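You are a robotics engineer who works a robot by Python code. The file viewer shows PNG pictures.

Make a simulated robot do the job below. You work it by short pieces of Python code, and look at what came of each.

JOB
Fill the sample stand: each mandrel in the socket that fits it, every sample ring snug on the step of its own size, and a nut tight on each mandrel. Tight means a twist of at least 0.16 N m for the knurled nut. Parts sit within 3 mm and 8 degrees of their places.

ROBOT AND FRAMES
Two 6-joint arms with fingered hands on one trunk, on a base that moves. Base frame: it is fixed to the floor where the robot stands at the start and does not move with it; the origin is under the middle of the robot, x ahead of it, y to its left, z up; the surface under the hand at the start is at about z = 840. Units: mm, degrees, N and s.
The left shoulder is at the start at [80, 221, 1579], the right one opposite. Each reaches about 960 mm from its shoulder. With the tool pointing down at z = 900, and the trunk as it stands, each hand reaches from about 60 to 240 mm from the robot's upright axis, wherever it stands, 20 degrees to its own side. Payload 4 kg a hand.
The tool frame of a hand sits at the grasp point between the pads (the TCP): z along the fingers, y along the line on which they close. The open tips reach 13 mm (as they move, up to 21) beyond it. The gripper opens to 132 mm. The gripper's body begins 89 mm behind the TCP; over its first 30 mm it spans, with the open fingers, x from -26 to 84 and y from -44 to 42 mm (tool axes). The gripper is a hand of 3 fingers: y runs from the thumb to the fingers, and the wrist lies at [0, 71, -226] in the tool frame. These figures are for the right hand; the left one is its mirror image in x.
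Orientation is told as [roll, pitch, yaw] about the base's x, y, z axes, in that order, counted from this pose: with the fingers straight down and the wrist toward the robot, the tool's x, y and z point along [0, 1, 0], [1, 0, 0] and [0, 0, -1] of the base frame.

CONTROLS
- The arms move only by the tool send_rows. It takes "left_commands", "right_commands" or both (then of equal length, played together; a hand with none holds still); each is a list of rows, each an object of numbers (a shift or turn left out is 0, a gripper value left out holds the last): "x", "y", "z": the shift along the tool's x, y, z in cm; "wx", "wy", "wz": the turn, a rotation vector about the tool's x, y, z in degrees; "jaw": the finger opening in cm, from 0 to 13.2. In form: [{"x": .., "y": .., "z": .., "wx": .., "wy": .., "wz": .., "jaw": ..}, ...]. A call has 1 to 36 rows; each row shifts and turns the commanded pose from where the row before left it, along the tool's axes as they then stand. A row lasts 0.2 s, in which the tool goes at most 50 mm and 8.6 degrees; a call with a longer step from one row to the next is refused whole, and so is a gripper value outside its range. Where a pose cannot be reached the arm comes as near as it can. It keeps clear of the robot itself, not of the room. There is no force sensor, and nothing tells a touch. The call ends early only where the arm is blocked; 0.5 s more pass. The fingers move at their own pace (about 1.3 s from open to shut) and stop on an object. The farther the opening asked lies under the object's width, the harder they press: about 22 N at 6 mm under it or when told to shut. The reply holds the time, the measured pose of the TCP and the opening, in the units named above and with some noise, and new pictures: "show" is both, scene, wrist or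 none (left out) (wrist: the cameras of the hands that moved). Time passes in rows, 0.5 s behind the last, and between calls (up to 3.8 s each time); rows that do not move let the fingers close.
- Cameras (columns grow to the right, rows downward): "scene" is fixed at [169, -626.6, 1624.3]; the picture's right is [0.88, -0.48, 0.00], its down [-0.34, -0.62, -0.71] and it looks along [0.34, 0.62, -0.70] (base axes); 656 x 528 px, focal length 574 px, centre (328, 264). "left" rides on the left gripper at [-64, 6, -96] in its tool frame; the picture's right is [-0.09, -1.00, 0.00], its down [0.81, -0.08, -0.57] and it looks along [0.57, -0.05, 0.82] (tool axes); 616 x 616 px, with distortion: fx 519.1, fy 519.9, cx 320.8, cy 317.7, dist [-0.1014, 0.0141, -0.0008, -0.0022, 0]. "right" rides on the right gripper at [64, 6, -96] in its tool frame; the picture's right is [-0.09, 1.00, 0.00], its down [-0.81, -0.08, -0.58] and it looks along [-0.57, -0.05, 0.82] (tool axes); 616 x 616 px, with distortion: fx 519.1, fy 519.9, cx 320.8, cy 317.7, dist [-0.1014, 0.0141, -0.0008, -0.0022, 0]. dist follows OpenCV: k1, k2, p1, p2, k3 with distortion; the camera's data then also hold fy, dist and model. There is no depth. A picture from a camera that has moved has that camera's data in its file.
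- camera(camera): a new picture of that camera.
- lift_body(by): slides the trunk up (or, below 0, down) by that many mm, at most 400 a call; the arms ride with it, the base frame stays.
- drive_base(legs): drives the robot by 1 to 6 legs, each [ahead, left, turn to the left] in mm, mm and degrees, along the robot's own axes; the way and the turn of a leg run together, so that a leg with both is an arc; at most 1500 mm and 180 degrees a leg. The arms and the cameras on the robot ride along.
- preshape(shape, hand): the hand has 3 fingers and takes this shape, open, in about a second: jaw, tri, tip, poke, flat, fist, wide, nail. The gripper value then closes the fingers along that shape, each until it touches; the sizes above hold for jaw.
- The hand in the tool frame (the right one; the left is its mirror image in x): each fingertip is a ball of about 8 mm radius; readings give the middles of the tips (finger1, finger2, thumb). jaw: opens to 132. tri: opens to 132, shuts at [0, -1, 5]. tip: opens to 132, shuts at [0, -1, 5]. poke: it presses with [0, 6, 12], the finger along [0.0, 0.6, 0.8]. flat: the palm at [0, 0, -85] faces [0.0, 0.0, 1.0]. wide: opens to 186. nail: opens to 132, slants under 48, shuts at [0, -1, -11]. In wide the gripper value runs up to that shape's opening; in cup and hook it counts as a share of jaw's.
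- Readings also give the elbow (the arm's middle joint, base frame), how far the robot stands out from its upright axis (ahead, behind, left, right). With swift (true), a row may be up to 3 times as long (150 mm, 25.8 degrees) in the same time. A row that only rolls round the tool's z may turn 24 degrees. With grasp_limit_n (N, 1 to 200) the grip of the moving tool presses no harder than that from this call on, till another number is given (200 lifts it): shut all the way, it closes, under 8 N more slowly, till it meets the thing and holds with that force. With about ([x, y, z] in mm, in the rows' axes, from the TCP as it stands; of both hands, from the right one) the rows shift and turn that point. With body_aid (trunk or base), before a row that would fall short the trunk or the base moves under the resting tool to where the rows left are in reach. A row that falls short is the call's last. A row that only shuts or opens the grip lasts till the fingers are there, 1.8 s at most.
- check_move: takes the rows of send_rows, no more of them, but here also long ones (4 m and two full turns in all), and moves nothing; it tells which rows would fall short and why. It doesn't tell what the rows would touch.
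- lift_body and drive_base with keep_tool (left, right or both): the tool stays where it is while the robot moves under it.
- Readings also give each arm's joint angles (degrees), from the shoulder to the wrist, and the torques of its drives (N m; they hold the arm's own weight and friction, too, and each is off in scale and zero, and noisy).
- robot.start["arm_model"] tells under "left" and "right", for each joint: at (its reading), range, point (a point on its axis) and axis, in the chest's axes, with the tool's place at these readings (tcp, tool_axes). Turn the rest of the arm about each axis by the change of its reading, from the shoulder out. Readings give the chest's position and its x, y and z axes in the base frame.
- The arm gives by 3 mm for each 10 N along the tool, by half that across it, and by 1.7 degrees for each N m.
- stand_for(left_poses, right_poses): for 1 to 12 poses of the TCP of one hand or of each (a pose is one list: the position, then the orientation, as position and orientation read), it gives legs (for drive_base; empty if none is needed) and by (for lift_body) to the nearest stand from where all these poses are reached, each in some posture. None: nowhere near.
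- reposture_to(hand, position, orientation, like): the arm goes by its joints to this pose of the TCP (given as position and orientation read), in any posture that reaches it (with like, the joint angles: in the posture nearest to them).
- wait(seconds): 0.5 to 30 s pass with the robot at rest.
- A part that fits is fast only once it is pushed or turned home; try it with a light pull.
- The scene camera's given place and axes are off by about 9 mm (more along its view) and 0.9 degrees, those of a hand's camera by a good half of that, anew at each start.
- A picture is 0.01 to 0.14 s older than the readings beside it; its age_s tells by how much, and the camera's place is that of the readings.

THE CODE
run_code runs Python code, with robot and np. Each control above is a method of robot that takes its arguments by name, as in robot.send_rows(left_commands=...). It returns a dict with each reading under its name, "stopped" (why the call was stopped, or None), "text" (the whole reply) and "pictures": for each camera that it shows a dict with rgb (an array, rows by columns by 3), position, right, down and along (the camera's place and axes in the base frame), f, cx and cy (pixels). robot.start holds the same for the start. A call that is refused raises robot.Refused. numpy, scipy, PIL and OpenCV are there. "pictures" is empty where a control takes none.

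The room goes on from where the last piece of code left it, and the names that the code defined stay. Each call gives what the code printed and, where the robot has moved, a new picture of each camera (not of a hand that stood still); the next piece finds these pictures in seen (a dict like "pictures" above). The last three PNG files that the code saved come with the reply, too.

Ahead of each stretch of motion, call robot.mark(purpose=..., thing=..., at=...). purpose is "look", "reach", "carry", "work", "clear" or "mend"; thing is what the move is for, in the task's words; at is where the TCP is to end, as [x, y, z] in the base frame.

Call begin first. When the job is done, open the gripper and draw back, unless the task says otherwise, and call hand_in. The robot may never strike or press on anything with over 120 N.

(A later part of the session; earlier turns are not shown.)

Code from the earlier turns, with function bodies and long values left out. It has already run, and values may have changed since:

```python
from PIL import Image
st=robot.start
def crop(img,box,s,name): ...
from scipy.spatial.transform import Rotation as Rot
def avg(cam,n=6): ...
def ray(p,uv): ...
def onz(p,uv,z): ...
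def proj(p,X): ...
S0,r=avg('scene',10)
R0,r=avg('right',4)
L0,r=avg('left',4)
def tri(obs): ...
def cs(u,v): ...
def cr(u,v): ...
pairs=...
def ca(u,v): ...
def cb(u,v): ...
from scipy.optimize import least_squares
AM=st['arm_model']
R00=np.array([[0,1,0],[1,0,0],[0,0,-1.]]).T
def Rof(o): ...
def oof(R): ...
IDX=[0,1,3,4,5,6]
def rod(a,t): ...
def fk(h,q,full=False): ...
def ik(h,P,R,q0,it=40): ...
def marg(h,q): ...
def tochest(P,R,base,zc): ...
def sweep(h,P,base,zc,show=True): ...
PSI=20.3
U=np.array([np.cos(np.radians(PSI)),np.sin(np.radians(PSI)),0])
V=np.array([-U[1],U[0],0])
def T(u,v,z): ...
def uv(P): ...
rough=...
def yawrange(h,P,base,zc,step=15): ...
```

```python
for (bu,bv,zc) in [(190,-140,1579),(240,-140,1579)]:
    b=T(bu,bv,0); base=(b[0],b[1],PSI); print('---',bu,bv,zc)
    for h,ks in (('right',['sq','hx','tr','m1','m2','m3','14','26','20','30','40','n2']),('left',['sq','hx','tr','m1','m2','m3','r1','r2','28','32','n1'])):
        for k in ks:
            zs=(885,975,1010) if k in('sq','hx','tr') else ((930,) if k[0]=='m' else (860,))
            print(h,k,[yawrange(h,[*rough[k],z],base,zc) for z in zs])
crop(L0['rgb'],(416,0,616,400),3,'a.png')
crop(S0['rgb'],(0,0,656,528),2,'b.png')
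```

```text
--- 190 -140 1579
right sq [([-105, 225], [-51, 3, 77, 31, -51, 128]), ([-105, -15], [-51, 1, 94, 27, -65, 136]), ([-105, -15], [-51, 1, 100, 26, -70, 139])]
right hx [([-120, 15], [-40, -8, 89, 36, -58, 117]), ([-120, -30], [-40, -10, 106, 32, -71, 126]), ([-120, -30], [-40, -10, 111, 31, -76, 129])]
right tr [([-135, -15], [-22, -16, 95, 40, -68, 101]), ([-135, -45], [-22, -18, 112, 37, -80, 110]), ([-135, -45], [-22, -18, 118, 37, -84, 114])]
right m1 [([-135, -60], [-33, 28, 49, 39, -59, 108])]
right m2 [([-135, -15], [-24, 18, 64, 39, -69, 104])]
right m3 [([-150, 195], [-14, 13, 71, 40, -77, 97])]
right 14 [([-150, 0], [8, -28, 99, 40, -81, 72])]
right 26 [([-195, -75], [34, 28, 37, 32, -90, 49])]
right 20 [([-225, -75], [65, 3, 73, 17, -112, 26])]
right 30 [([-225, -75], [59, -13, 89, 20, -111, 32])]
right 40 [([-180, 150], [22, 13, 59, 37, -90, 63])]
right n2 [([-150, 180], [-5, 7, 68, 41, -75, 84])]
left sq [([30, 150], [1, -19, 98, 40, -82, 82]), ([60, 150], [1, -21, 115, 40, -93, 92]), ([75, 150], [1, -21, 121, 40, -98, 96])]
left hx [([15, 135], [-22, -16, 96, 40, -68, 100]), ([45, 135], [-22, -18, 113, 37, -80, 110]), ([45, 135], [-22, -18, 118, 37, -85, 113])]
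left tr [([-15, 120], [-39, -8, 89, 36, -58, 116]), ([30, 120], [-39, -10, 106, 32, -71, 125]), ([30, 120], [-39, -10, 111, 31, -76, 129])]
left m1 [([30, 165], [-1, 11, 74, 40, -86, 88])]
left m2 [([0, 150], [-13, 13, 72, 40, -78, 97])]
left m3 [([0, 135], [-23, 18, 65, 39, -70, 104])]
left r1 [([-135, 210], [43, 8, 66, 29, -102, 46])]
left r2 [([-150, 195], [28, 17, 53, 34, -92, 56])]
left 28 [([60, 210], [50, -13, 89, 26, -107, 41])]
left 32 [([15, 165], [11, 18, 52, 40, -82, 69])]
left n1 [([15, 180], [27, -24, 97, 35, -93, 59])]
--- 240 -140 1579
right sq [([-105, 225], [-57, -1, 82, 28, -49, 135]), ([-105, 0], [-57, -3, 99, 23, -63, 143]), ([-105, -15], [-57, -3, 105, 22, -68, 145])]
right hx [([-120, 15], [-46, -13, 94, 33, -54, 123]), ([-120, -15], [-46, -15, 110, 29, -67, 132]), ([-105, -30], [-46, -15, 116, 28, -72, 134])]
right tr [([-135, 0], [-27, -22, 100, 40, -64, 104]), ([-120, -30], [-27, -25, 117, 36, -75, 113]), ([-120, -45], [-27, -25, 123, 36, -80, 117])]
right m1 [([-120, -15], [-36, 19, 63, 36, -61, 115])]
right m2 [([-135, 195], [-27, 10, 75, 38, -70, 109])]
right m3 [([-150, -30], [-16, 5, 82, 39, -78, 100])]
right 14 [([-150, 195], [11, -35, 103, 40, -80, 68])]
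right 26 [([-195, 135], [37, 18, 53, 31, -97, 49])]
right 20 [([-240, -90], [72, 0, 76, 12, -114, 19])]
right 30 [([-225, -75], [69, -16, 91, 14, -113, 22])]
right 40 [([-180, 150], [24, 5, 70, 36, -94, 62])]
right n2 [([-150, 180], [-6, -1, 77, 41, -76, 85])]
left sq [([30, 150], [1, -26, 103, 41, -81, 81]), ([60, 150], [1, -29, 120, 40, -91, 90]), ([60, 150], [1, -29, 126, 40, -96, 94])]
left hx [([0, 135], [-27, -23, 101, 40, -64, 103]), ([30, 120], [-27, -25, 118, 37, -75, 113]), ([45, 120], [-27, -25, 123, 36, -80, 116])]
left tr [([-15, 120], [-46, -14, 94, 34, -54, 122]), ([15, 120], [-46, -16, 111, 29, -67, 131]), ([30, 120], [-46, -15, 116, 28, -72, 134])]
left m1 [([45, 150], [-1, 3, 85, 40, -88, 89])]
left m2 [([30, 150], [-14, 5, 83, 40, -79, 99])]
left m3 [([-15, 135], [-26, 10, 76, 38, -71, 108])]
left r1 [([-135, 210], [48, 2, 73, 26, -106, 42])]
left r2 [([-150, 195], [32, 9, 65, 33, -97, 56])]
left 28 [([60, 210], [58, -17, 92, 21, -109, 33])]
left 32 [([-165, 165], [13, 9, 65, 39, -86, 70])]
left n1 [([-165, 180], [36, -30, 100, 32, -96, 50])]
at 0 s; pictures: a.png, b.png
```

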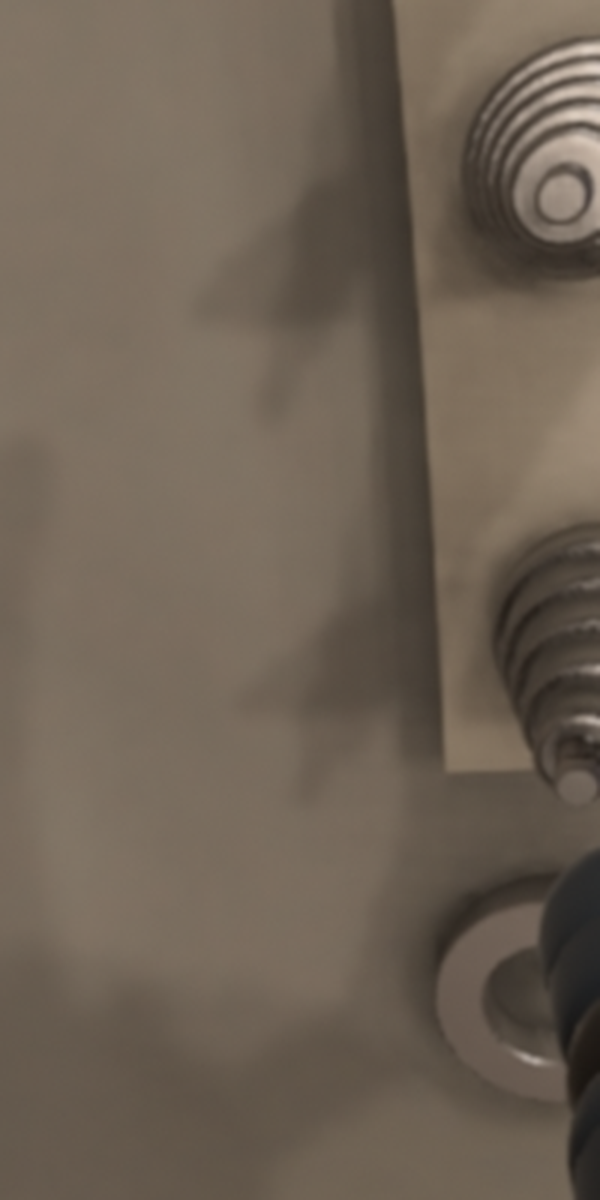

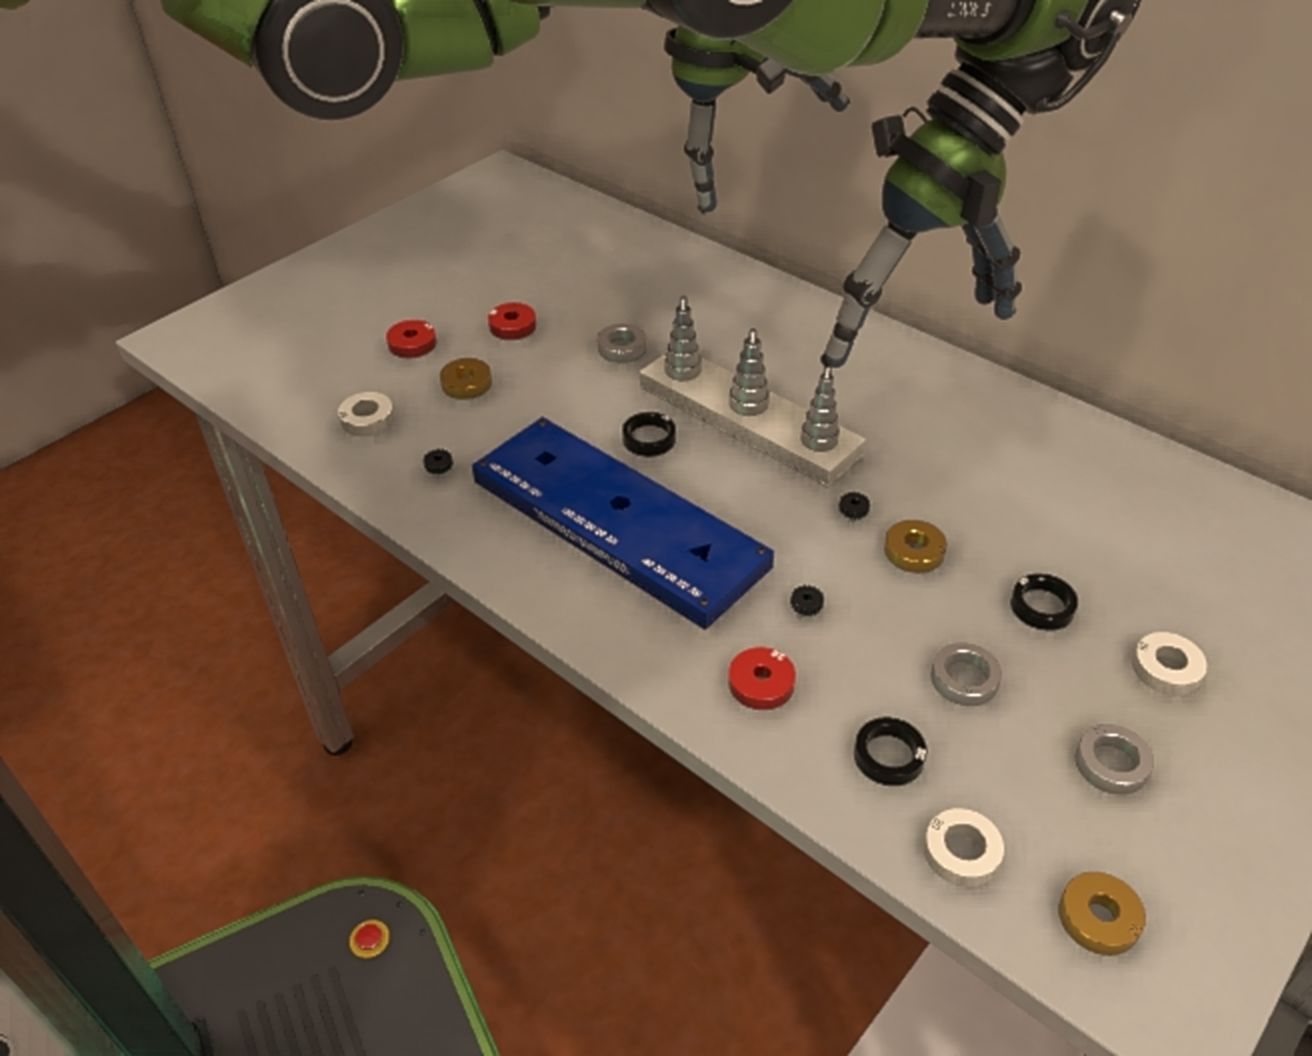

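```python
from scipy.spatial.transform import Slerp
from scipy.ndimage import gaussian_filter1d
STATE=dict(st); LOG=[]
CMD={h:(np.array(st[h+'_position'],float),Rof(st[h+'_orientation'])) for h in('left','right')}
JAW={'left':13.2,'right':13.2}
def Ry(yaw): return Rof([0,0,yaw+PSI])
def plan(start,wps,smooth=0.8):
    """wps: list of (P,R,jaw_mm or None,speed mm/row). returns poses, rounded corners, eased"""
    P0,Rc,j0=start; pts=[(np.array(P0,float),Rc,j0)]; dur=[]
    for w in wps:
        P,R,j,s=w; Pp,Rp,jp=pts[-1]; R=Rp if R is None else R; j=jp if j is None else j
        ang=np.degrees(Rot.from_matrix(Rp.T@R).magnitude())
        dur.append(max(np.linalg.norm(np.array(P)-Pp)/s,ang/7.8,0.3)); pts.append((np.array(P,float),R,j))
    ts=np.r_[0,np.cumsum(dur)]; Tt=ts[-1]
    n=int(np.ceil(Tt+3*smooth)); M=20
    tt=np.arange(-4*M,(n+4)*M+1)/M; tau=np.clip((tt-1.5*smooth)*Tt/(n-3*smooth),0,Tt)
    Ps=np.array([np.interp(tau,ts,[p[0][k] for p in pts]) for k in range(3)]).T
    js=np.interp(tau,ts,[p[2] for p in pts])
    Q=Slerp(ts,Rot.from_matrix([p[1] for p in pts]))(tau).as_quat()
    for i in range(1,len(Q)):
        if Q[i]@Q[i-1]<0: Q[i]*=-1
    if smooth>0:
        Ps=gaussian_filter1d(Ps,smooth*M*.75,axis=0,truncate=2);Q=gaussian_filter1d(Q,smooth*M*.75,axis=0,truncate=2)
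    out=[(Ps[(4+i)*M],Rot.from_quat(Q[(4+i)*M]).as_matrix(),js[(4+i)*M]) for i in range(1,n+1)]
    out[-1]=pts[-1]
    return out
def torows(start,poses):
    P,R=start[:2]; rows=[]
    for p,r,j in poses:
        d=R.T@(p-P)/10; w=Rot.from_matrix(R.T@r).as_rotvec(degrees=True)
        rows.append(dict(x=float(d[0]),y=float(d[1]),z=float(d[2]),wx=float(w[0]),wy=float(w[1]),wz=float(w[2]),jaw=float(np.clip(j/10,0,13.2)))); P,R=p,r
    return rows
def cur(h): return (CMD[h][0],CMD[h][1],JAW[h]*10)
def mk(**ws):
    pl={h:plan(cur(h),w) for h,w in ws.items()}
    n=max(len(p) for p in pl.values())
    for h in pl: pl[h]=pl[h]+[pl[h][-1]]*(n-len(pl[h]))
    return pl
def simq(h,poses,state=None):
    s=state or STATE; q=np.array(s[h+'_joint angles'],float); C=np.array(s['chest position']); A=np.array(s['chest axes']).T; out=[]
    for p,r,j in poses:
        q,e=ik(h,A.T@(p-C),A.T@r,q); out.append((q.copy(),e))
    return out
def chk(pl,verbose=True):
    r=robot.check_move(**{h+'_commands':torows(cur(h),p[:36]) for h,p in pl.items()})
    print('check:',r['text'])
    for h,p in pl.items():
        o=simq(h,p); print(h,len(p),'max err %.1f'%max(e for q,e in o),'min margin %.0f'%min(marg(h,q) for q,e in o),'end',np.round(o[-1][0][IDX]))
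        if verbose: print('  j6',[int(q[5]) for q,e in o])
pl=mk(left=[([660,170,1090],Rof([0,-14,45]),None,45),([490,56,1060],Rof([0,0,80]),None,45)],
      right=[([620,-110,1085],Rof([0,0,-60]),None,45),([428,-196,1010],Rof([0,0,-140]),None,45)])
chk(pl)
for i in range(4):
    p=robot.camera(camera='right')['pictures']['right']; print(p['position'],np.round(p['along'],4).tolist())
```

```text
check: left hand would fall short: row 2, 3, 4, 5, 6, 7, 8, 9, 10, 11, 12, 13 (row 2: joint 5 at its end (1 is at the shoulder); short by 10.0 mm and 5.0 degrees; another posture of the arm reaches the last pose; with body_aid the robot looks for a place from which the rows are in reach)
right hand would fall short: row 2, 3, 4, 5, 6, 7, 8, 9, 10, 11, 12, 13, 14, 15, 17 (row 2: joint 3 at its end (1 is at the shoulder); short by 4.0 mm and 2.0 degrees; another posture of the arm reaches the last pose; with body_aid the robot looks for a place from which the rows are in reach)
left fingertips at the last pose, as now bent (base frame): [[512.0, 125.0, 1056.0], [489.0, 129.0, 1056.0], [475.0, -20.0, 1057.0]]
right fingertips at the last pose, as now bent (base frame): [[376.0, -254.0, 1007.0], [361.0, -236.0, 1007.0], [482.0, -149.0, 1008.0]]
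left 21 max err 20.8 min margin 0 end [ -13.    9.   99.   41. -102.  104.]
  j6 [-114, -115, -115, -115, -115, -115, -115, -115, -115, -114, -111, -106, -102, -102, -102, -102, -102, -102, -102, -102, -102]
right 21 max err 687.5 min margin 0 end [   4.   -8.  113.   27.  -76. -172.]
  j6 [-110, -111, -115, -115, -115, -115, -97, -98, -96, -90, -97, -99, -98, -96, -93, -90, -87, -83, -79, -76, -75]
[ 686.2   -7.  1214.4] [-0.0545, -0.5736, -0.8173]
[ 686.2   -7.  1214.4] [-0.0545, -0.5736, -0.8173]
[ 686.2   -7.  1214.4] [-0.0545, -0.5736, -0.8173]
[ 686.2   -7.  1214.4] [-0.0545, -0.5736, -0.8173]
at 0 s; pictures: scene
```

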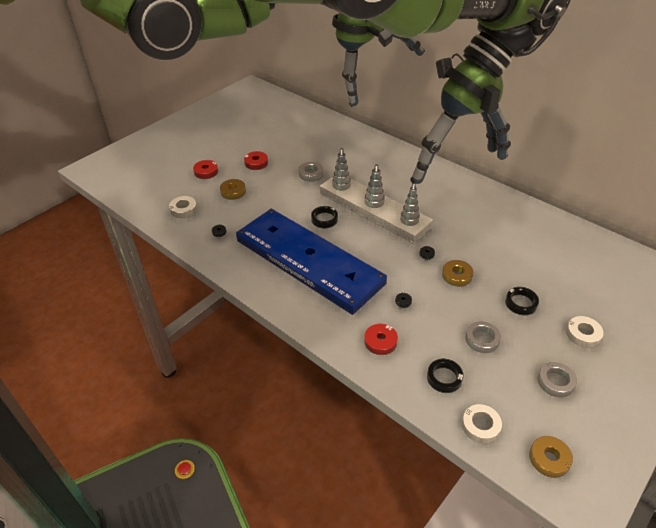

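```python
def jwps(h,P,R,q0=None,n=8,jaw=None,speed=45,seed=None):
    s=STATE; C=np.array(s['chest position']); A=np.array(s['chest axes']).T
    qa=np.array(s[h+'_joint angles'],float) if q0 is None else q0
    qa,_=ik(h,A.T@(CMD[h][0]-C),A.T@CMD[h][1],qa)
    qb,e=ik(h,A.T@(np.array(P)-C),A.T@R,seed if seed is not None else [0,10,0,90,35,-80,110],100)
    print(h,'goal',np.round(qb[IDX]),round(e,1))
    w=[]
    for t in np.linspace(0,1,n+1)[1:-1]:
        p,r=fk(h,qa+(qb-qa)*t); w.append((A@p+C,A@r,None,speed))
    w.append((np.array(P,float),R,jaw,speed))
    return w
wl=jwps('left',[490,56,1050],Rof([0,0,90])); wr=jwps('right',[430,-200,1030],Rof([0,0,-125]))
for w in (wl,wr):
    for a in w: print(a[0],oof(a[1]))
pl=mk(left=wl,right=wr); chk(pl)
```

```text
left goal [-13.   7. 100.  39. -95. 111.] 0.0
right goal [  7. -10. 115.  35. -85. 121.] 0.0
[ 720.4  205.9 1107.1] [ -3.  -30.8  12.5]
[ 703.6  189.1 1094.9] [ -6.9 -30.8  25.6]
[ 680.6  171.5 1082.9] [-10.5 -28.6  38.6]
[ 651.8  152.5 1071.5] [-12.7 -24.5  50.7]
[ 617.6  131.6 1061.3] [-13.  -18.9  61.6]
[ 578.8  108.4 1053.4] [-11.  -12.5  71.6]
[ 536.    83.1 1049.2] [-6.6 -6.  80.9]
[ 490.   56. 1050.] [ 0.  0. 90.]
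[ 693.2 -102.1 1075. ] [ -2.1  -8.4 -14.9]
[ 686.2 -134.6 1041.7] [ -2.3 -13.2 -30.3]
[ 664.6 -164.3 1016.3] [ -0.8 -16.2 -46.5]
[ 630.4 -188.7  999. ] [  1.5 -16.9 -63.2]
[ 586.5 -205.4  990.7] [  3.6 -15.3 -79.8]
[ 536.1 -213.1  992.2] [  4.5 -11.5 -95.7]
[ 482.9 -211.1 1004.8] [   3.4   -6.1 -110.8]
[ 430. -200. 1030.] [   0.    0. -125.]
check: right hand would fall short: row 3, 4, 5, 6, 7, 8, 9, 10, 11, 12, 13, 14, 15, 16, 17, 19 (row 3: joint 3 at its end (1 is at the shoulder); short by 23.0 mm and 7.0 degrees; another posture of the arm reaches the last pose; with body_aid the robot looks for a place from which the rows are in reach)
left fingertips at the last pose, as now bent (base frame): [[500.0, 128.0, 1046.0], [476.0, 128.0, 1046.0], [488.0, -21.0, 1047.0]]
right fingertips at the last pose, as now bent (base frame): [[394.0, -269.0, 1027.0], [375.0, -255.0, 1027.0], [470.0, -140.0, 1029.0]]
left 20 max err 0.0 min margin 0 end [-13.   7. 100.  39. -95. 111.]
  j6 [-114, -113, -111, -110, -108, -107, -105, -104, -102, -100, -99, -97, -96, -95, -95, -95, -95, -95, -95, -95]
right 20 max err 7.5 min margin 0 end [  7. -10. 115.  35. -85. 121.]
  j6 [-108, -111, -112, -111, -109, -107, -105, -103, -102, -100, -98, -96, -95, -93, -91, -89, -88, -86, -84, -84]
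at 0 s; pictures: scene
```

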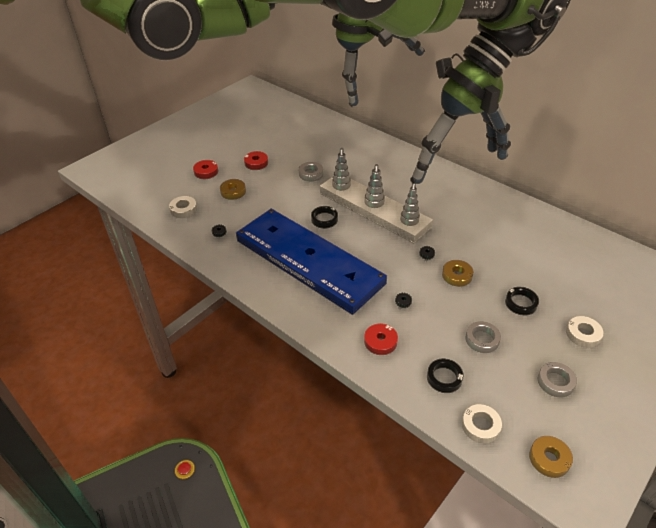

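```python
PICS=[]
def upd(r):
    global STATE
    if 'left_position' in r: STATE=dict(r); LOG.append({k:v for k,v in r.items() if k not in('pictures','text')})
    return r
def rep(r,hs=('left','right')):
    print('t',r.get('t'),'stopped',r['stopped'],'chest',r['chest position'])
    for h in hs:
        P=np.array(r[h+'_position']); o=r[h+'_orientation']
        dR=Rot.from_matrix(Rof(o)@CMD[h][1].T).as_rotvec(degrees=True)
        print(h,'uvz',uv(P),'err uvz',uv(P-CMD[h][0]),'ori',o,'drot',uv(dR),'w',r[h+'_gripper_width'],'\n   tips',r[h+'_fingertips'],'\n   q',r[h+'_joint angles'],'tq',r[h+'_joint torques'])
def run(pl,show=None,quiet=False,**kw):
    n=len(next(iter(pl.values()))); r=None
    for a in range(0,n,36):
        args={h+'_commands':torows(cur(h),p[a:a+36]) for h,p in pl.items()}
        if show: args['show']=show
        r=upd(robot.send_rows(**args,**kw))
        for h,p in pl.items():
            e=p[a:a+36][-1]; CMD[h]=(np.array(e[0]),e[1]); JAW[h]=e[2]/10
        if r['stopped']:
            print('STOPPED',r['text']); break
    if not quiet: rep(r,list(pl))
    return r
def snap(cam,tag,n=3):
    p,_=avg(cam,n); p.pop('all'); p['tag']=tag; p['cam']=cam; p['state']=LOG[-1] if LOG else st; PICS.append(p); return p
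for p,c in((S0,'scene'),(R0,'right'),(L0,'left')):
    p.pop('all',None); p['tag']='start'; p['cam']=c; p['state']=st; PICS.append(p)
robot.mark(purpose='reach',thing='sample stand and mandrels',at=[430,-200,1030])
r=upd(robot.reposture_to(hand='right',position=[430,-200,1030],orientation=[0,0,-125],like=[7,-10,0,115,35,-85,121]))
CMD['right']=(np.array([430,-200,1030.]),Rof([0,0,-125])); print(r['text'])
robot.mark(purpose='reach',thing='mandrels',at=[490,56,1050])
r=run(mk(left=wl))
R1=snap('right','predrive');L1=snap('left','predrive');S1=snap('scene','predrive')
```

```text
t: 4.3
left_position: [730.7, 222.0, 1119.7]
left_orientation: [0.0, -28.7, 0.0]
left_gripper_width: 131.9
left_shape: jaw
left_fingertips: [[-12.7, 73.5, 4.9], [11.8, 74.2, 5.2], [-0.1, -75.3, 4.0]]
left_joint angles: [0.0, 37.7, 0.0, 66.6, 0.0, -115.5, 0.0]
left_joint torques: [-0.88, 20.97, 0.35, 6.19, -0.29, -0.18, 0.04]
left_elbow: [341.7, 221.3, 1304.4]
right_position: [429.2, -200.6, 1032.1]
right_orientation: [-0.1, -0.2, -125.0]
right_gripper_width: 132.0
right_shape: jaw
right_fingertips: [[12.0, 74.0, 5.4], [-12.2, 73.9, 5.2], [-0.4, -75.7, 4.2]]
right_joint angles: [6.8, -10.5, 0.0, 115.8, 34.5, -84.8, 121.6]
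right_joint torques: [0.21, 5.67, -0.84, 5.15, 0.45, 0.13, -0.05]
right_elbow: [47.7, -219.2, 1201.6]
trunk travel left (down, up): [-832.0, 8.0]
robot x, y, heading: [-1.6, -6.0, -0.1]
stands out: [808.0, 290.0, 293.0, 316.0]
chest position: [4.1, -0.9, 1579.1]
chest axes: [[1.0, 0.0, -0.0026], [0.0, 1.0, 0.0], [0.0026, 0.0, 1.0]]
t 8.4 stopped None chest [1.9, -1.1, 1579.6]
left uvz [ 476.6 -118.  1049. ] err uvz [-2.4 -0.5 -1. ] ori [-0.1, 0.1, 90.1] drot [-0.1 -0.1  0.1] w 131.9 
   tips [[-12.7, 73.5, 4.9], [11.8, 74.2, 5.2], [-0.1, -75.3, 4.0]] 
   q [-13.2, 6.1, 0.0, 101.1, 39.0, -94.7, 110.9] tq [-0.3, 11.15, 0.52, 6.86, 0.2, -0.03, 0.0]
at 8 s; pictures: scene, right, left
```

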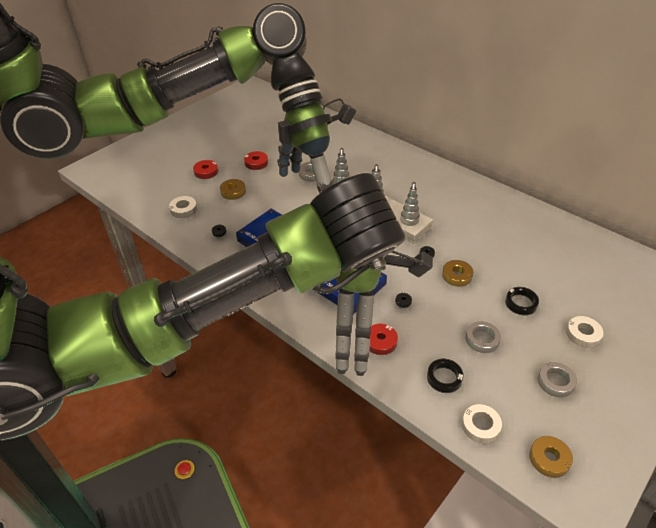

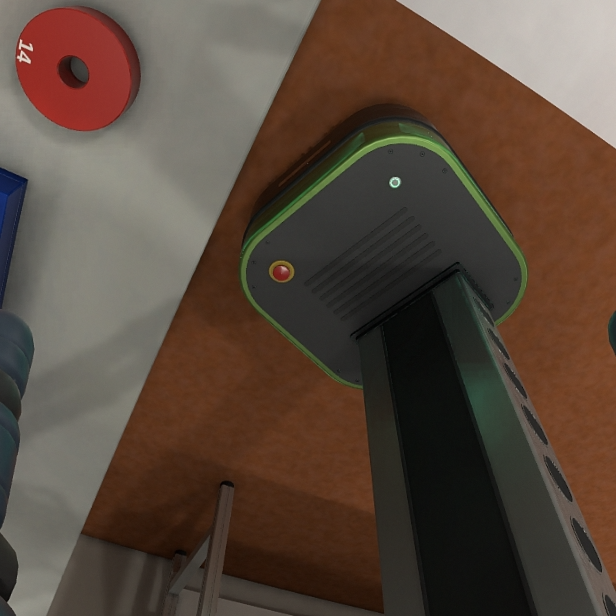

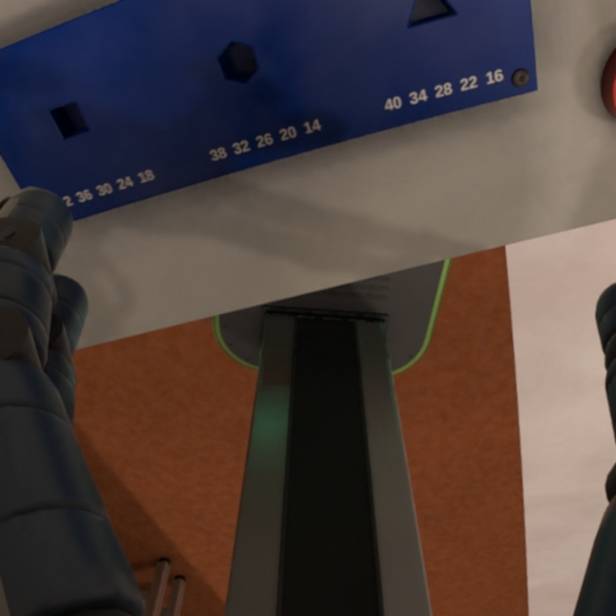

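```python
for z in (0,100):
    print(z,[uv(x) for x in onz(L1,[(506,246),(526,612)],z)],[uv(x) for x in onz(R1,[(397,0),(615,148)],z)],[uv(x) for x in onz(S0,[(465,472),(425,527)],z)])
print('edge',[uv(x) for x in onz(L1,[(78,346),(612,219)],840)],[uv(x) for x in onz(R1,[(322,0),(50,612)],840)])
X,e=tri([(S1,(185,468)),(R1,(281,271))]);print('estop',X,e)
print('base',onz(R1,[(241,268),(310,187),(400,138),(526,275),(357,335),(459,266)],X[2]-15))
```

```text
0 [array([-145.4, -432.2,    0. ]), array([-2186.8,  -447.5,     0. ])] [array([ 207.1, -419.9,    0. ]), array([-378.8, -430.8,    0. ])] [array([ 788.5, -447. ,    0. ]), array([ 579.9, -446.6,    0. ])]
100 [array([ -85.9, -406.3,  100. ]), array([-1949.2,  -420.2,   100. ])] [array([ 221. , -417.4,  100. ]), array([-313. , -427.4,  100. ])] [array([ 736.3, -459.3,  100. ]), array([ 540.6, -458.9,  100. ])]
edge [array([353. , 105.4, 840. ]), array([ 357.1, -285.9,  840. ])] [array([ 355.6, -381.3,  840. ]), array([338.9, 338.8, 840. ])]
estop [171.8 100.8 320.5] [11.2, 11.2]
base [[ 213.3  170.1  305.5]
 [ 247.5  -26.1  305.5]
 [ 217.1 -187.9  305.5]
 [-140.1 -222.7  305.5]
 [ -43.5  104.1  305.5]
 [ -41.4 -135.3  305.5]]
at 8 s; pictures: none, as the robot has not moved
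```

```python
def rebase(r):
    for h in('left','right'): CMD[h]=(np.array(r[h+'_position'],float),Rof(r[h+'_orientation']))
robot.mark(purpose='reach',thing='mandrels',at=[686,170,1050])
r=upd(robot.drive_base(legs=[[235,-95,20.4]])); print(r['text'])
rebase(r); rep(r)
R2=snap('right','post');L2=snap('left','post');S2=snap('scene','post')
```

```text
t: 11.2
left_position: [679.7, 167.1, 1049.7]
left_orientation: [-0.2, 0.1, 110.7]
left_gripper_width: 131.9
left_shape: jaw
left_fingertips: [[-12.7, 73.5, 4.9], [11.8, 74.2, 5.2], [-0.1, -75.3, 4.0]]
left_joint angles: [-13.2, 6.1, 0.0, 101.1, 39.0, -94.8, 110.9]
left_joint torques: [-0.43, 11.89, 0.3, 6.37, 0.18, 0.16, -0.03]
left_elbow: [317.0, 192.9, 1211.4]
right_position: [715.2, -91.7, 1030.7]
right_orientation: [-0.2, -0.3, -104.5]
right_gripper_width: 132.0
right_shape: jaw
right_fingertips: [[12.0, 74.0, 5.4], [-12.2, 73.9, 5.2], [-0.4, -75.7, 4.2]]
right_joint angles: [6.8, -10.4, 0.0, 115.6, 34.5, -84.7, 121.5]
right_joint torques: [0.13, 6.55, -1.15, 4.39, 0.38, 0.34, 0.0]
right_elbow: [367.7, -242.4, 1202.1]
trunk travel left (down, up): [-832.0, 8.0]
robot x, y, heading: [243.7, -55.5, 20.9]
stands out: [575.0, 290.0, 307.0, 316.0]
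chest position: [244.2, -54.5, 1578.7]
chest axes: [[0.9356, 0.353, -0.0008], [-0.353, 0.9356, 0.0], [0.0007, 0.0003, 1.0]]
t 11.2 stopped None chest [244.2, -54.5, 1578.7]
left uvz [ 695.5  -79.1 1049.7] err uvz [0. 0. 0.] ori [-0.2, 0.1, 110.7] drot [0. 0. 0.] w 131.9 
   tips [[-12.7, 73.5, 4.9], [11.8, 74.2, 5.2], [-0.1, -75.3, 4.0]] 
   q [-13.2, 6.1, 0.0, 101.1, 39.0, -94.8, 110.9] tq [-0.43, 11.89, 0.3, 6.37, 0.18, 0.16, -0.03]
right uvz [ 639.  -334.1 1030.7] err uvz [0. 0. 0.] ori [-0.2, -0.3, -104.5] drot [0. 0. 0.] w 132.0 
   tips [[12.0, 74.0, 5.4], [-12.2, 73.9, 5.2], [-0.4, -75.7, 4.2]] 
   q [6.8, -10.4, 0.0, 115.6, 34.5, -84.7, 121.5] tq [0.13, 6.55, -1.15, 4.39, 0.38, 0.34, 0.0]
at 11 s; pictures: scene, right, left
```

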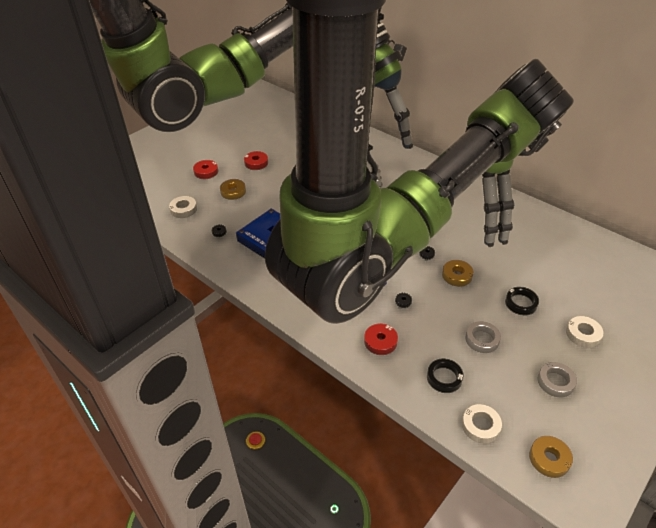

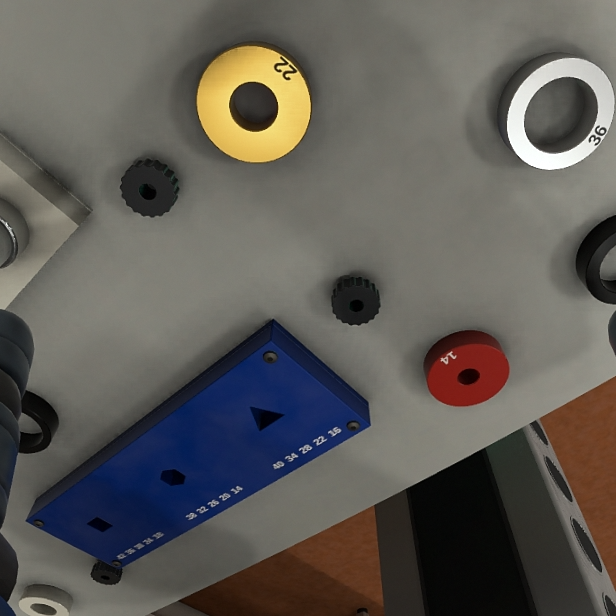

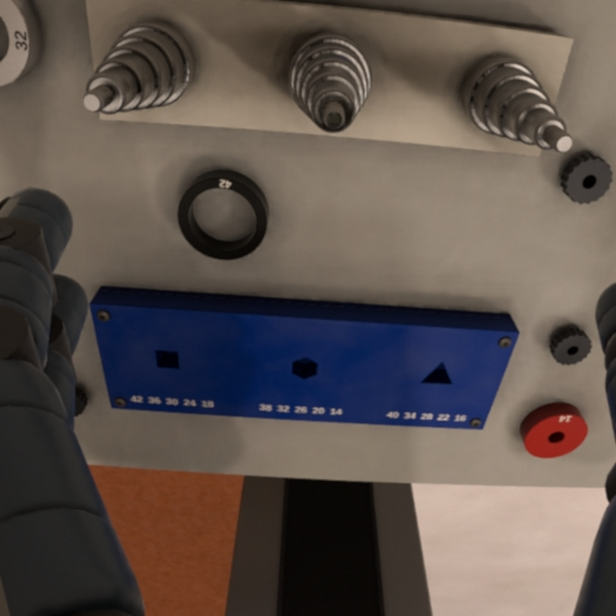

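```python
np.set_printoptions(precision=2,suppress=True,linewidth=160)
for p in PICS:
    if p['cam']=='scene': continue
    h=p['cam']; s=p['state']; P=np.array(s[h+'_position']); R=Rof(s[h+'_orientation'])
    print(h,p['tag'],R.T@(p['position']-P),np.round(R.T@p['along'],4).tolist(),np.round(R.T@p['right'],4).tolist())
print(r['pictures'].keys(), seen['left']['position'],L2['position'],seen['right']['position'],R2['position'])
crop(L2['rgb'],(0,0,616,616),2,'a.png');crop(R2['rgb'],(0,0,616,616),2,'b.png');crop(L1['rgb'],(0,0,616,308),2,'c.png')
```

```text
right start [ 63.84   7.25 -97.94] [-0.5723, -0.0506, 0.8185] [-0.0905, 0.9959, -0.0016]
left start [-64.9    4.68 -96.85] [0.572, -0.0526, 0.8186] [-0.0931, -0.9957, 0.0012]
right predrive [ 62.67   6.75 -97.49] [-0.5722, -0.0547, 0.8183] [-0.0945, 0.9955, 0.0004]
left predrive [-62.68   4.52 -96.9 ] [0.5712, -0.0514, 0.8192] [-0.0912, -0.9958, 0.001]
right post [ 63.7    6.87 -95.09] [-0.571, -0.0542, 0.8191] [-0.0932, 0.9957, 0.0009]
left post [-61.85   5.88 -96.3 ] [0.572, -0.0544, 0.8184] [-0.0913, -0.9959, -0.0023]
dict_keys(['scene']) [ 735.1  194.5 1146.2] [ 735.1  194.5 1146.2] [ 775.6 -113.9 1125.6] [ 775.6 -113.9 1125.6]
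at 11 s; pictures: a.png, b.png, c.png
```

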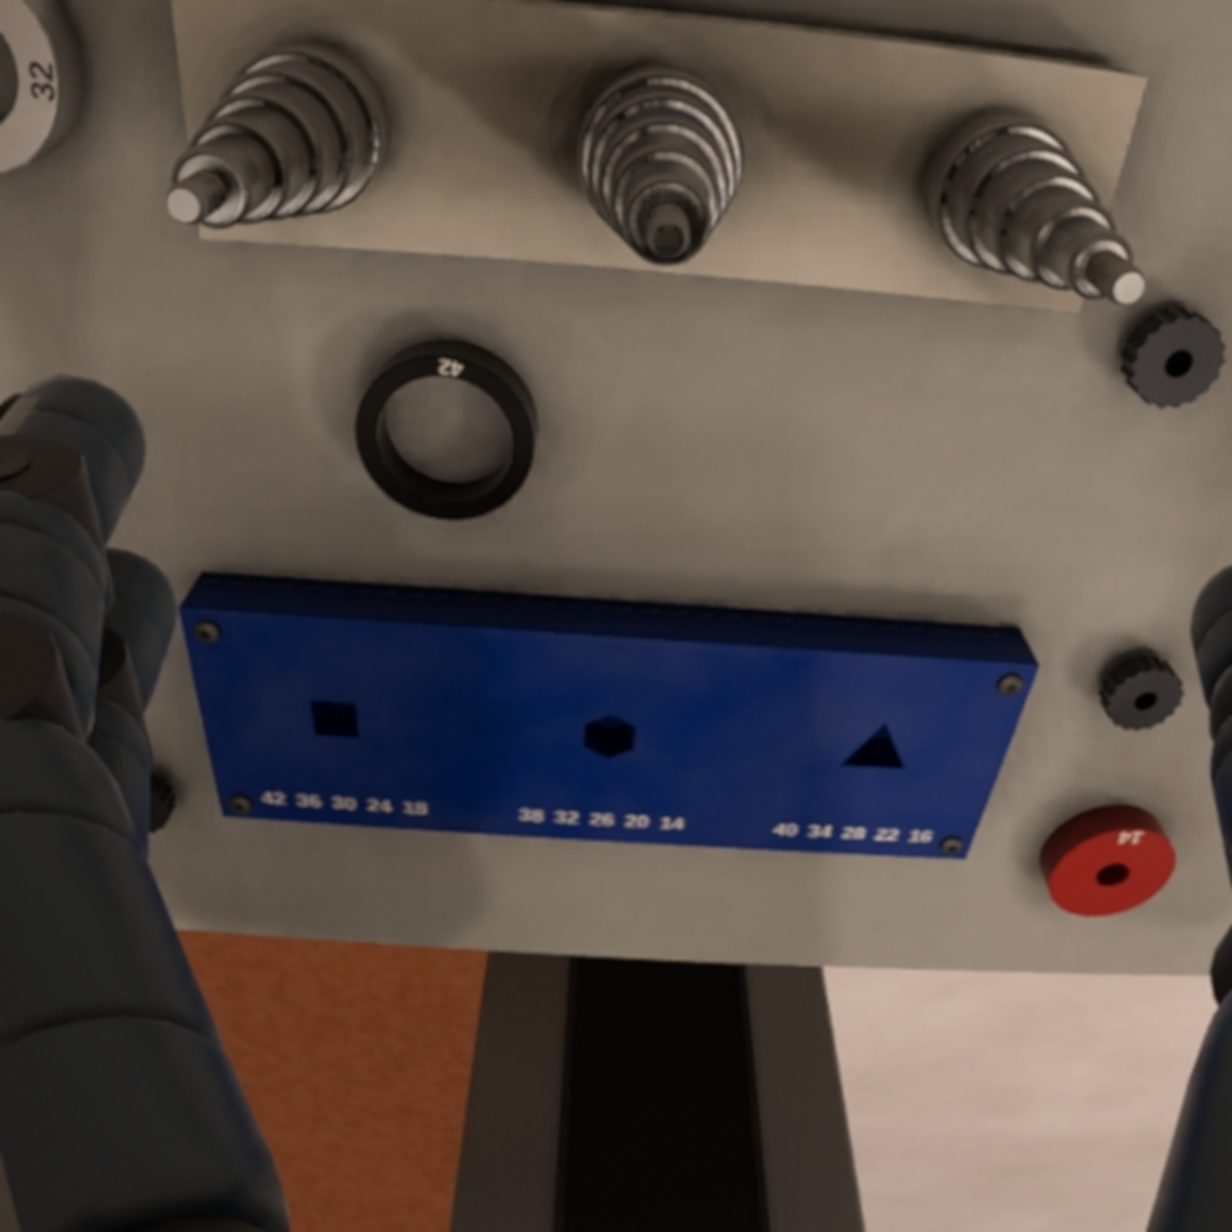

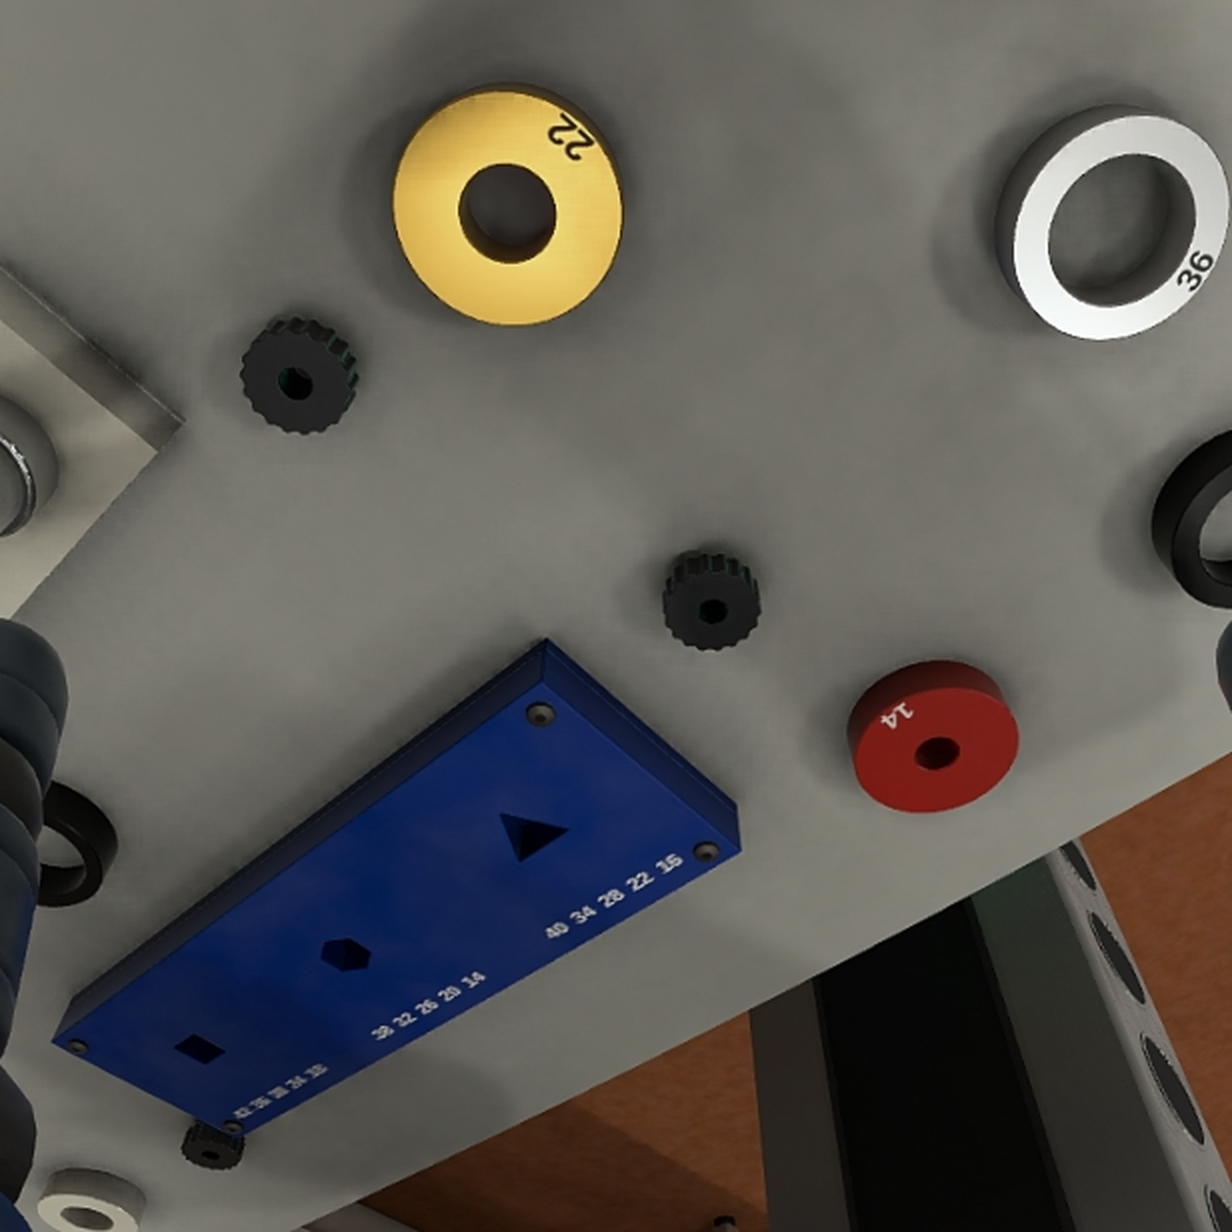

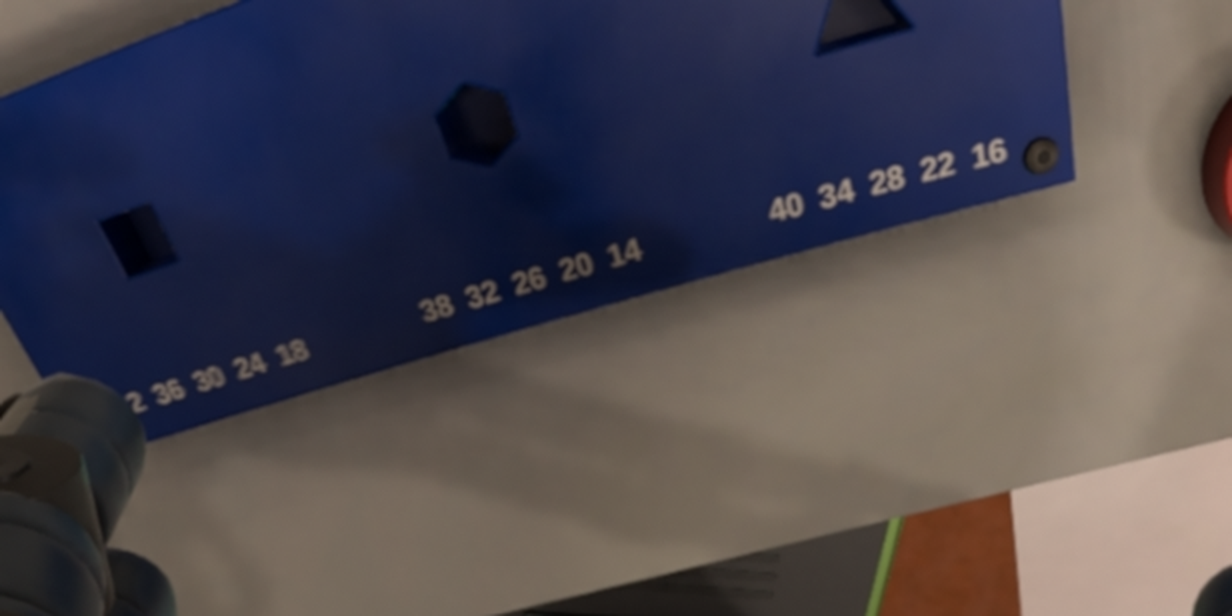

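```python
def h2(u,v): return ((u+.5)/2-.5,(v+.5)/2-.5)
OBS=[]
def add(p,f,**d):
    for k,w in d.items(): OBS.append((p,k,np.array(f(*w))))
idn=lambda u,v:(u,v)
add(L2,h2,FL=(181,609),FR=(1038,665),NR=(965,857),NL=(223,815),FLb=(202,573),FRb=(1019,628),sq=(335,719),hx=(609,736),tF=(884,723),tL=(841,767),tR=(904,769),r14=(1112,874),n3=(1145,700),n2=(1178,363),m1=(184,204),m2=(667,237),m3=(1127,287),kNL=(200,239),kNR=(1078,312),kFR=(1147,78))
add(R2,h2,FR=(543,681),NR=(741,849),FL=(52,1041),FRb=(547,638),sq=(200,1048),hx=(345,955),tF=(500,812),tR=(570,828),tL=(521,861),r14=(937,752),n3=(713,611),n2=(295,383),r22=(508,213),r36=(1122,230),n1=(210,1154),r28=(90,1215),kNR=(160,452))
add(L1,h2,NR=(1075,179),sq=(138,240),hx=(477,123),tL=(815,55),tR=(915,27))
add(R0,h2,NR=(105,189),**{('r'+k if k!='nut' else 'n3'):b for k,(a,b) in pairs.items()})
add(R1,idn,r14=(73,71.5))
add(L0,idn,m2=(603.5,64.5),m1=(608,262))
add(S0,cs,**{('r'+k if k!='nut' else 'n3'):a for k,(a,b) in pairs.items()},n2=(349,83))
add(S0,ca,sq=(299,237),hx=(560,393),FL=(289,92),NL=(43,265),NR=(862,775),FR=(1100,563))
add(S0,cb,kNL=(160,405),kNR=(920,805),kFR=(1063,678),m1=(333,108),m2=(612,240))
def cb6(u,v): return (150+(u+.5)/6-.5,130+(v+.5)/6-.5)
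add(S0,cb6,r28=(196,445),n1=(413,594))
CAL={c:np.zeros(6) for c in('scene','left','right')}
def fix(p,cal=None):
    c=(cal or CAL)[p['cam']]; A=np.c_[p['right'],p['down'],p['along']]
    u_,_,v_=np.linalg.svd(A); A=u_@v_
    B=A@Rot.from_rotvec(c[3:],degrees=True).as_matrix()
    q=dict(p); q['position']=p['position']+A@c[:3]; q['right'],q['down'],q['along']=B.T
    return q
names=sorted({k for _,k,_ in OBS})
X0={k:tri([(p,w) for p,kk,w in OBS if kk==k])[0] if sum(kk==k for _,kk,_ in OBS)>1 else None for k in names}
for k in names:
    if X0[k] is None: p,_,w=[o for o in OBS if o[1]==k][0]; X0[k]=onz(p,w,840)
def res(x):
    cal={c:x[6*i:6*i+6] for i,c in enumerate(CAL)}; X=dict(zip(names,x[18:].reshape(-1,3))); F={id(p):fix(p,cal) for p in PICS}
    r=[(proj(F[id(p)],X[k])-w)/0.5 for p,k,w in OBS]
    r+=[cal['scene']/np.r_[[7]*3,[.7]*3],cal['left']/np.r_[[4]*3,[.4]*3],cal['right']/np.r_[[4]*3,[.4]*3],[(X['FLb'][2]-X['FRb'][2])/.1]]
    return np.concatenate(r)
so=least_squares(res,np.r_[np.zeros(18),np.concatenate([X0[k] for k in names])],loss='soft_l1')
CAL={c:so.x[6*i:6*i+6] for i,c in enumerate(CAL)}; X=dict(zip(names,so.x[18:].reshape(-1,3)))
print(CAL); rr=res(so.x)[:2*len(OBS)].reshape(-1,2)*.5; print('rms',np.sqrt((rr**2).mean()))
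for (p,k,w),e in zip(OBS,rr):
    if np.abs(e).max()>.8: print(p['cam'],p['tag'],k,e)
for k in names: print(k,uv(X[k]))
print(np.sqrt(np.diag(np.linalg.inv(so.jac.T@so.jac)))[:18])
```

```text
{'scene': array([-1.53, -4.79, 11.56, -0.38, -0.98,  0.07]), 'left': array([-5.19, -1.19, -6.47, -0.2 , -0.24,  0.18]), 'right': array([ 0.45, -7.95, 10.37, -0.11, -0.15,  0.55])}
rms 0.25774211928264684
right predrive r14 [ 0.08 -1.  ]
scene start r40 [-0.83  0.17]
FL [556.14  70.08 861.93]
FLb [555.32  71.16 837.98]
FR [ 558.59 -228.07  860.66]
FRb [ 558.81 -227.89  837.98]
NL [456.77  70.23 860.55]
NR [ 460.23 -229.2   861.42]
hx [513.5  -79.05 862.04]
kFR [ 745.5  -201.95  858.46]
kNL [679.73  47.21 859.68]
kNR [ 682.15 -202.28  858.46]
m1 [712.04  13.05 952.83]
m2 [712.81 -76.9  951.79]
m3 [ 711.83 -170.8   945.03]
n1 [447.58 113.24 852.71]
n2 [ 669.11 -242.03  851.84]
n3 [ 539.74 -280.28  851.84]
r14 [ 445.75 -302.03  853.01]
r20 [ 438.17 -612.86  854.29]
r22 [ 662.93 -315.1   851.9 ]
r26 [ 684.5  -553.2   852.77]
r28 [448.79 231.01 852.4 ]
r30 [ 419.16 -512.27  853.12]
r34 [ 564.58 -561.38  853.12]
r36 [ 562.03 -429.3   852.22]
r38 [ 455.42 -423.06  851.57]
r40 [ 677.2  -438.71  850.04]
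sq [512.12  21.2  861.81]
tF [ 528.01 -178.49  861.13]
tL [ 506.47 -166.74  861.48]
tR [ 507.12 -191.69  861.79]
code14:40: RuntimeWarning: invalid value encountered in sqrt
  print(np.sqrt(np.diag(np.linalg.inv(so.jac.T@so.jac)))[:18])
[3.25 4.66 2.35 0.24 0.17 0.12  nan 0.8  0.63 0.13  nan 0.06 1.   1.06 0.79 0.13 0.16 0.07]
at 11 s; pictures: none, as the robot has not moved
```

```python
from PIL import ImageDraw
MOUNT={}
def camA(p):
    A=np.c_[p['right'],p['down'],p['along']]; u_,_,v_=np.linalg.svd(A); return u_@v_
def calc_mount():
    for h in('left','right'):
        ps=[p for p in PICS if p['cam']==h]
        t=np.mean([Rof(p['state'][h+'_orientation']).T@(p['position']-p['state'][h+'_position']) for p in ps],0)
        Rm=Rot.from_matrix([Rof(p['state'][h+'_orientation']).T@camA(p) for p in ps]).mean().as_matrix()
        MOUNT[h]=(t,Rm)
calc_mount(); print(MOUNT)
# nominal mount, symmetric
_a=np.array([-0.5718,-0.0530,0.8187]);_r=np.array([-0.0923,0.9957,0.0]); _r-=_a*(_r@_a)/(_a@_a); _a/=np.linalg.norm(_a);_r/=np.linalg.norm(_r)
Mx=np.diag([-1,1,1.])
MOUNT['right']=(np.array([63.6,6.0,-96.4]),np.c_[_r,np.cross(_a,_r),_a])
MOUNT['left']=(Mx@MOUNT['right'][0],np.c_[-Mx@_r,Mx@np.cross(_a,_r),Mx@_a])
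def tcp(p):
    t,Rm=MOUNT[p['cam']]; R=camA(p)@Rm.T; return p['position']-R@t,R
def sphere_pts(c,r,eye,n=60):
    d=c-eye; D=np.linalg.norm(d); d/=D; a=np.cross(d,[0.3,0.1,1]);a/=np.linalg.norm(a); b=np.cross(d,a)
    rr=r*np.sqrt(1-(r/D)**2); cc=c-d*r*r/D; t=np.linspace(0,2*np.pi,n)
    return cc+rr*(np.outer(np.cos(t),a)+np.outer(np.sin(t),b))
def circ(c,r,n=72,R=None):
    t=np.linspace(0,2*np.pi,n); Q=np.c_[r*np.cos(t),r*np.sin(t),0*t]
    return np.array(c)+(Q if R is None else Q@R.T)
def overlay(p,curves,name,box=None,s=2,gamma=1,f=None):
    box=box or (0,0,p['rgb'].shape[1],p['rgb'].shape[0]); f=f or fix(p)
    img=(255*(p['rgb']/255.)**gamma).astype(np.uint8)
    im=Image.fromarray(img).crop(box); im=im.resize((int(im.width*s),int(im.height*s)),Image.BICUBIC); d=ImageDraw.Draw(im)
    for c in curves:
        col=(0,255,0)
        if isinstance(c,tuple): c,col=c
        w=(proj(f,c).reshape(-1,2)-box[:2]+.5)*s-.5
        if len(w)==1: d.ellipse([w[0,0]-2,w[0,1]-2,w[0,0]+2,w[0,1]+2],fill=col)
        else: d.line([tuple(a) for a in w],fill=col,width=1)
    if name: im.save(name)
    return im
def tipcurves(p,r=8):
    P,R=tcp(p); return [sphere_pts(P+R@np.array(t),r,fix(p)['position']) for t in p['state'][p['cam']+'_fingertips']]
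def side(ims,name):
    W=sum(i.width for i in ims);H=max(i.height for i in ims); o=Image.new('RGB',(W,H)); x=0
    for i in ims: o.paste(i,(x,0)); x+=i.width
    o.save(name)
side([overlay(R2,tipcurves(R2),None,(-60,260,80,460),4,.7),overlay(R2,tipcurves(R2),None,(560,260,700,460),4,.7)],'a.png')
side([overlay(L2,tipcurves(L2),None,(-20,170,120,370),4,.7),overlay(L2,tipcurves(L2),None,(560,220,700,420),4,.7)],'b.png')
```

```text
{'left': (array([-63.14,   5.03, -96.68]), array([[-0.09,  0.82,  0.57],
       [-1.  , -0.08, -0.05],
       [-0.  , -0.57,  0.82]])), 'right': (array([ 63.41,   6.96, -96.84]), array([[-0.09, -0.82, -0.57],
       [ 1.  , -0.08, -0.05],
       [-0.  , -0.57,  0.82]]))}
at 11 s; pictures: a.png, b.png
```

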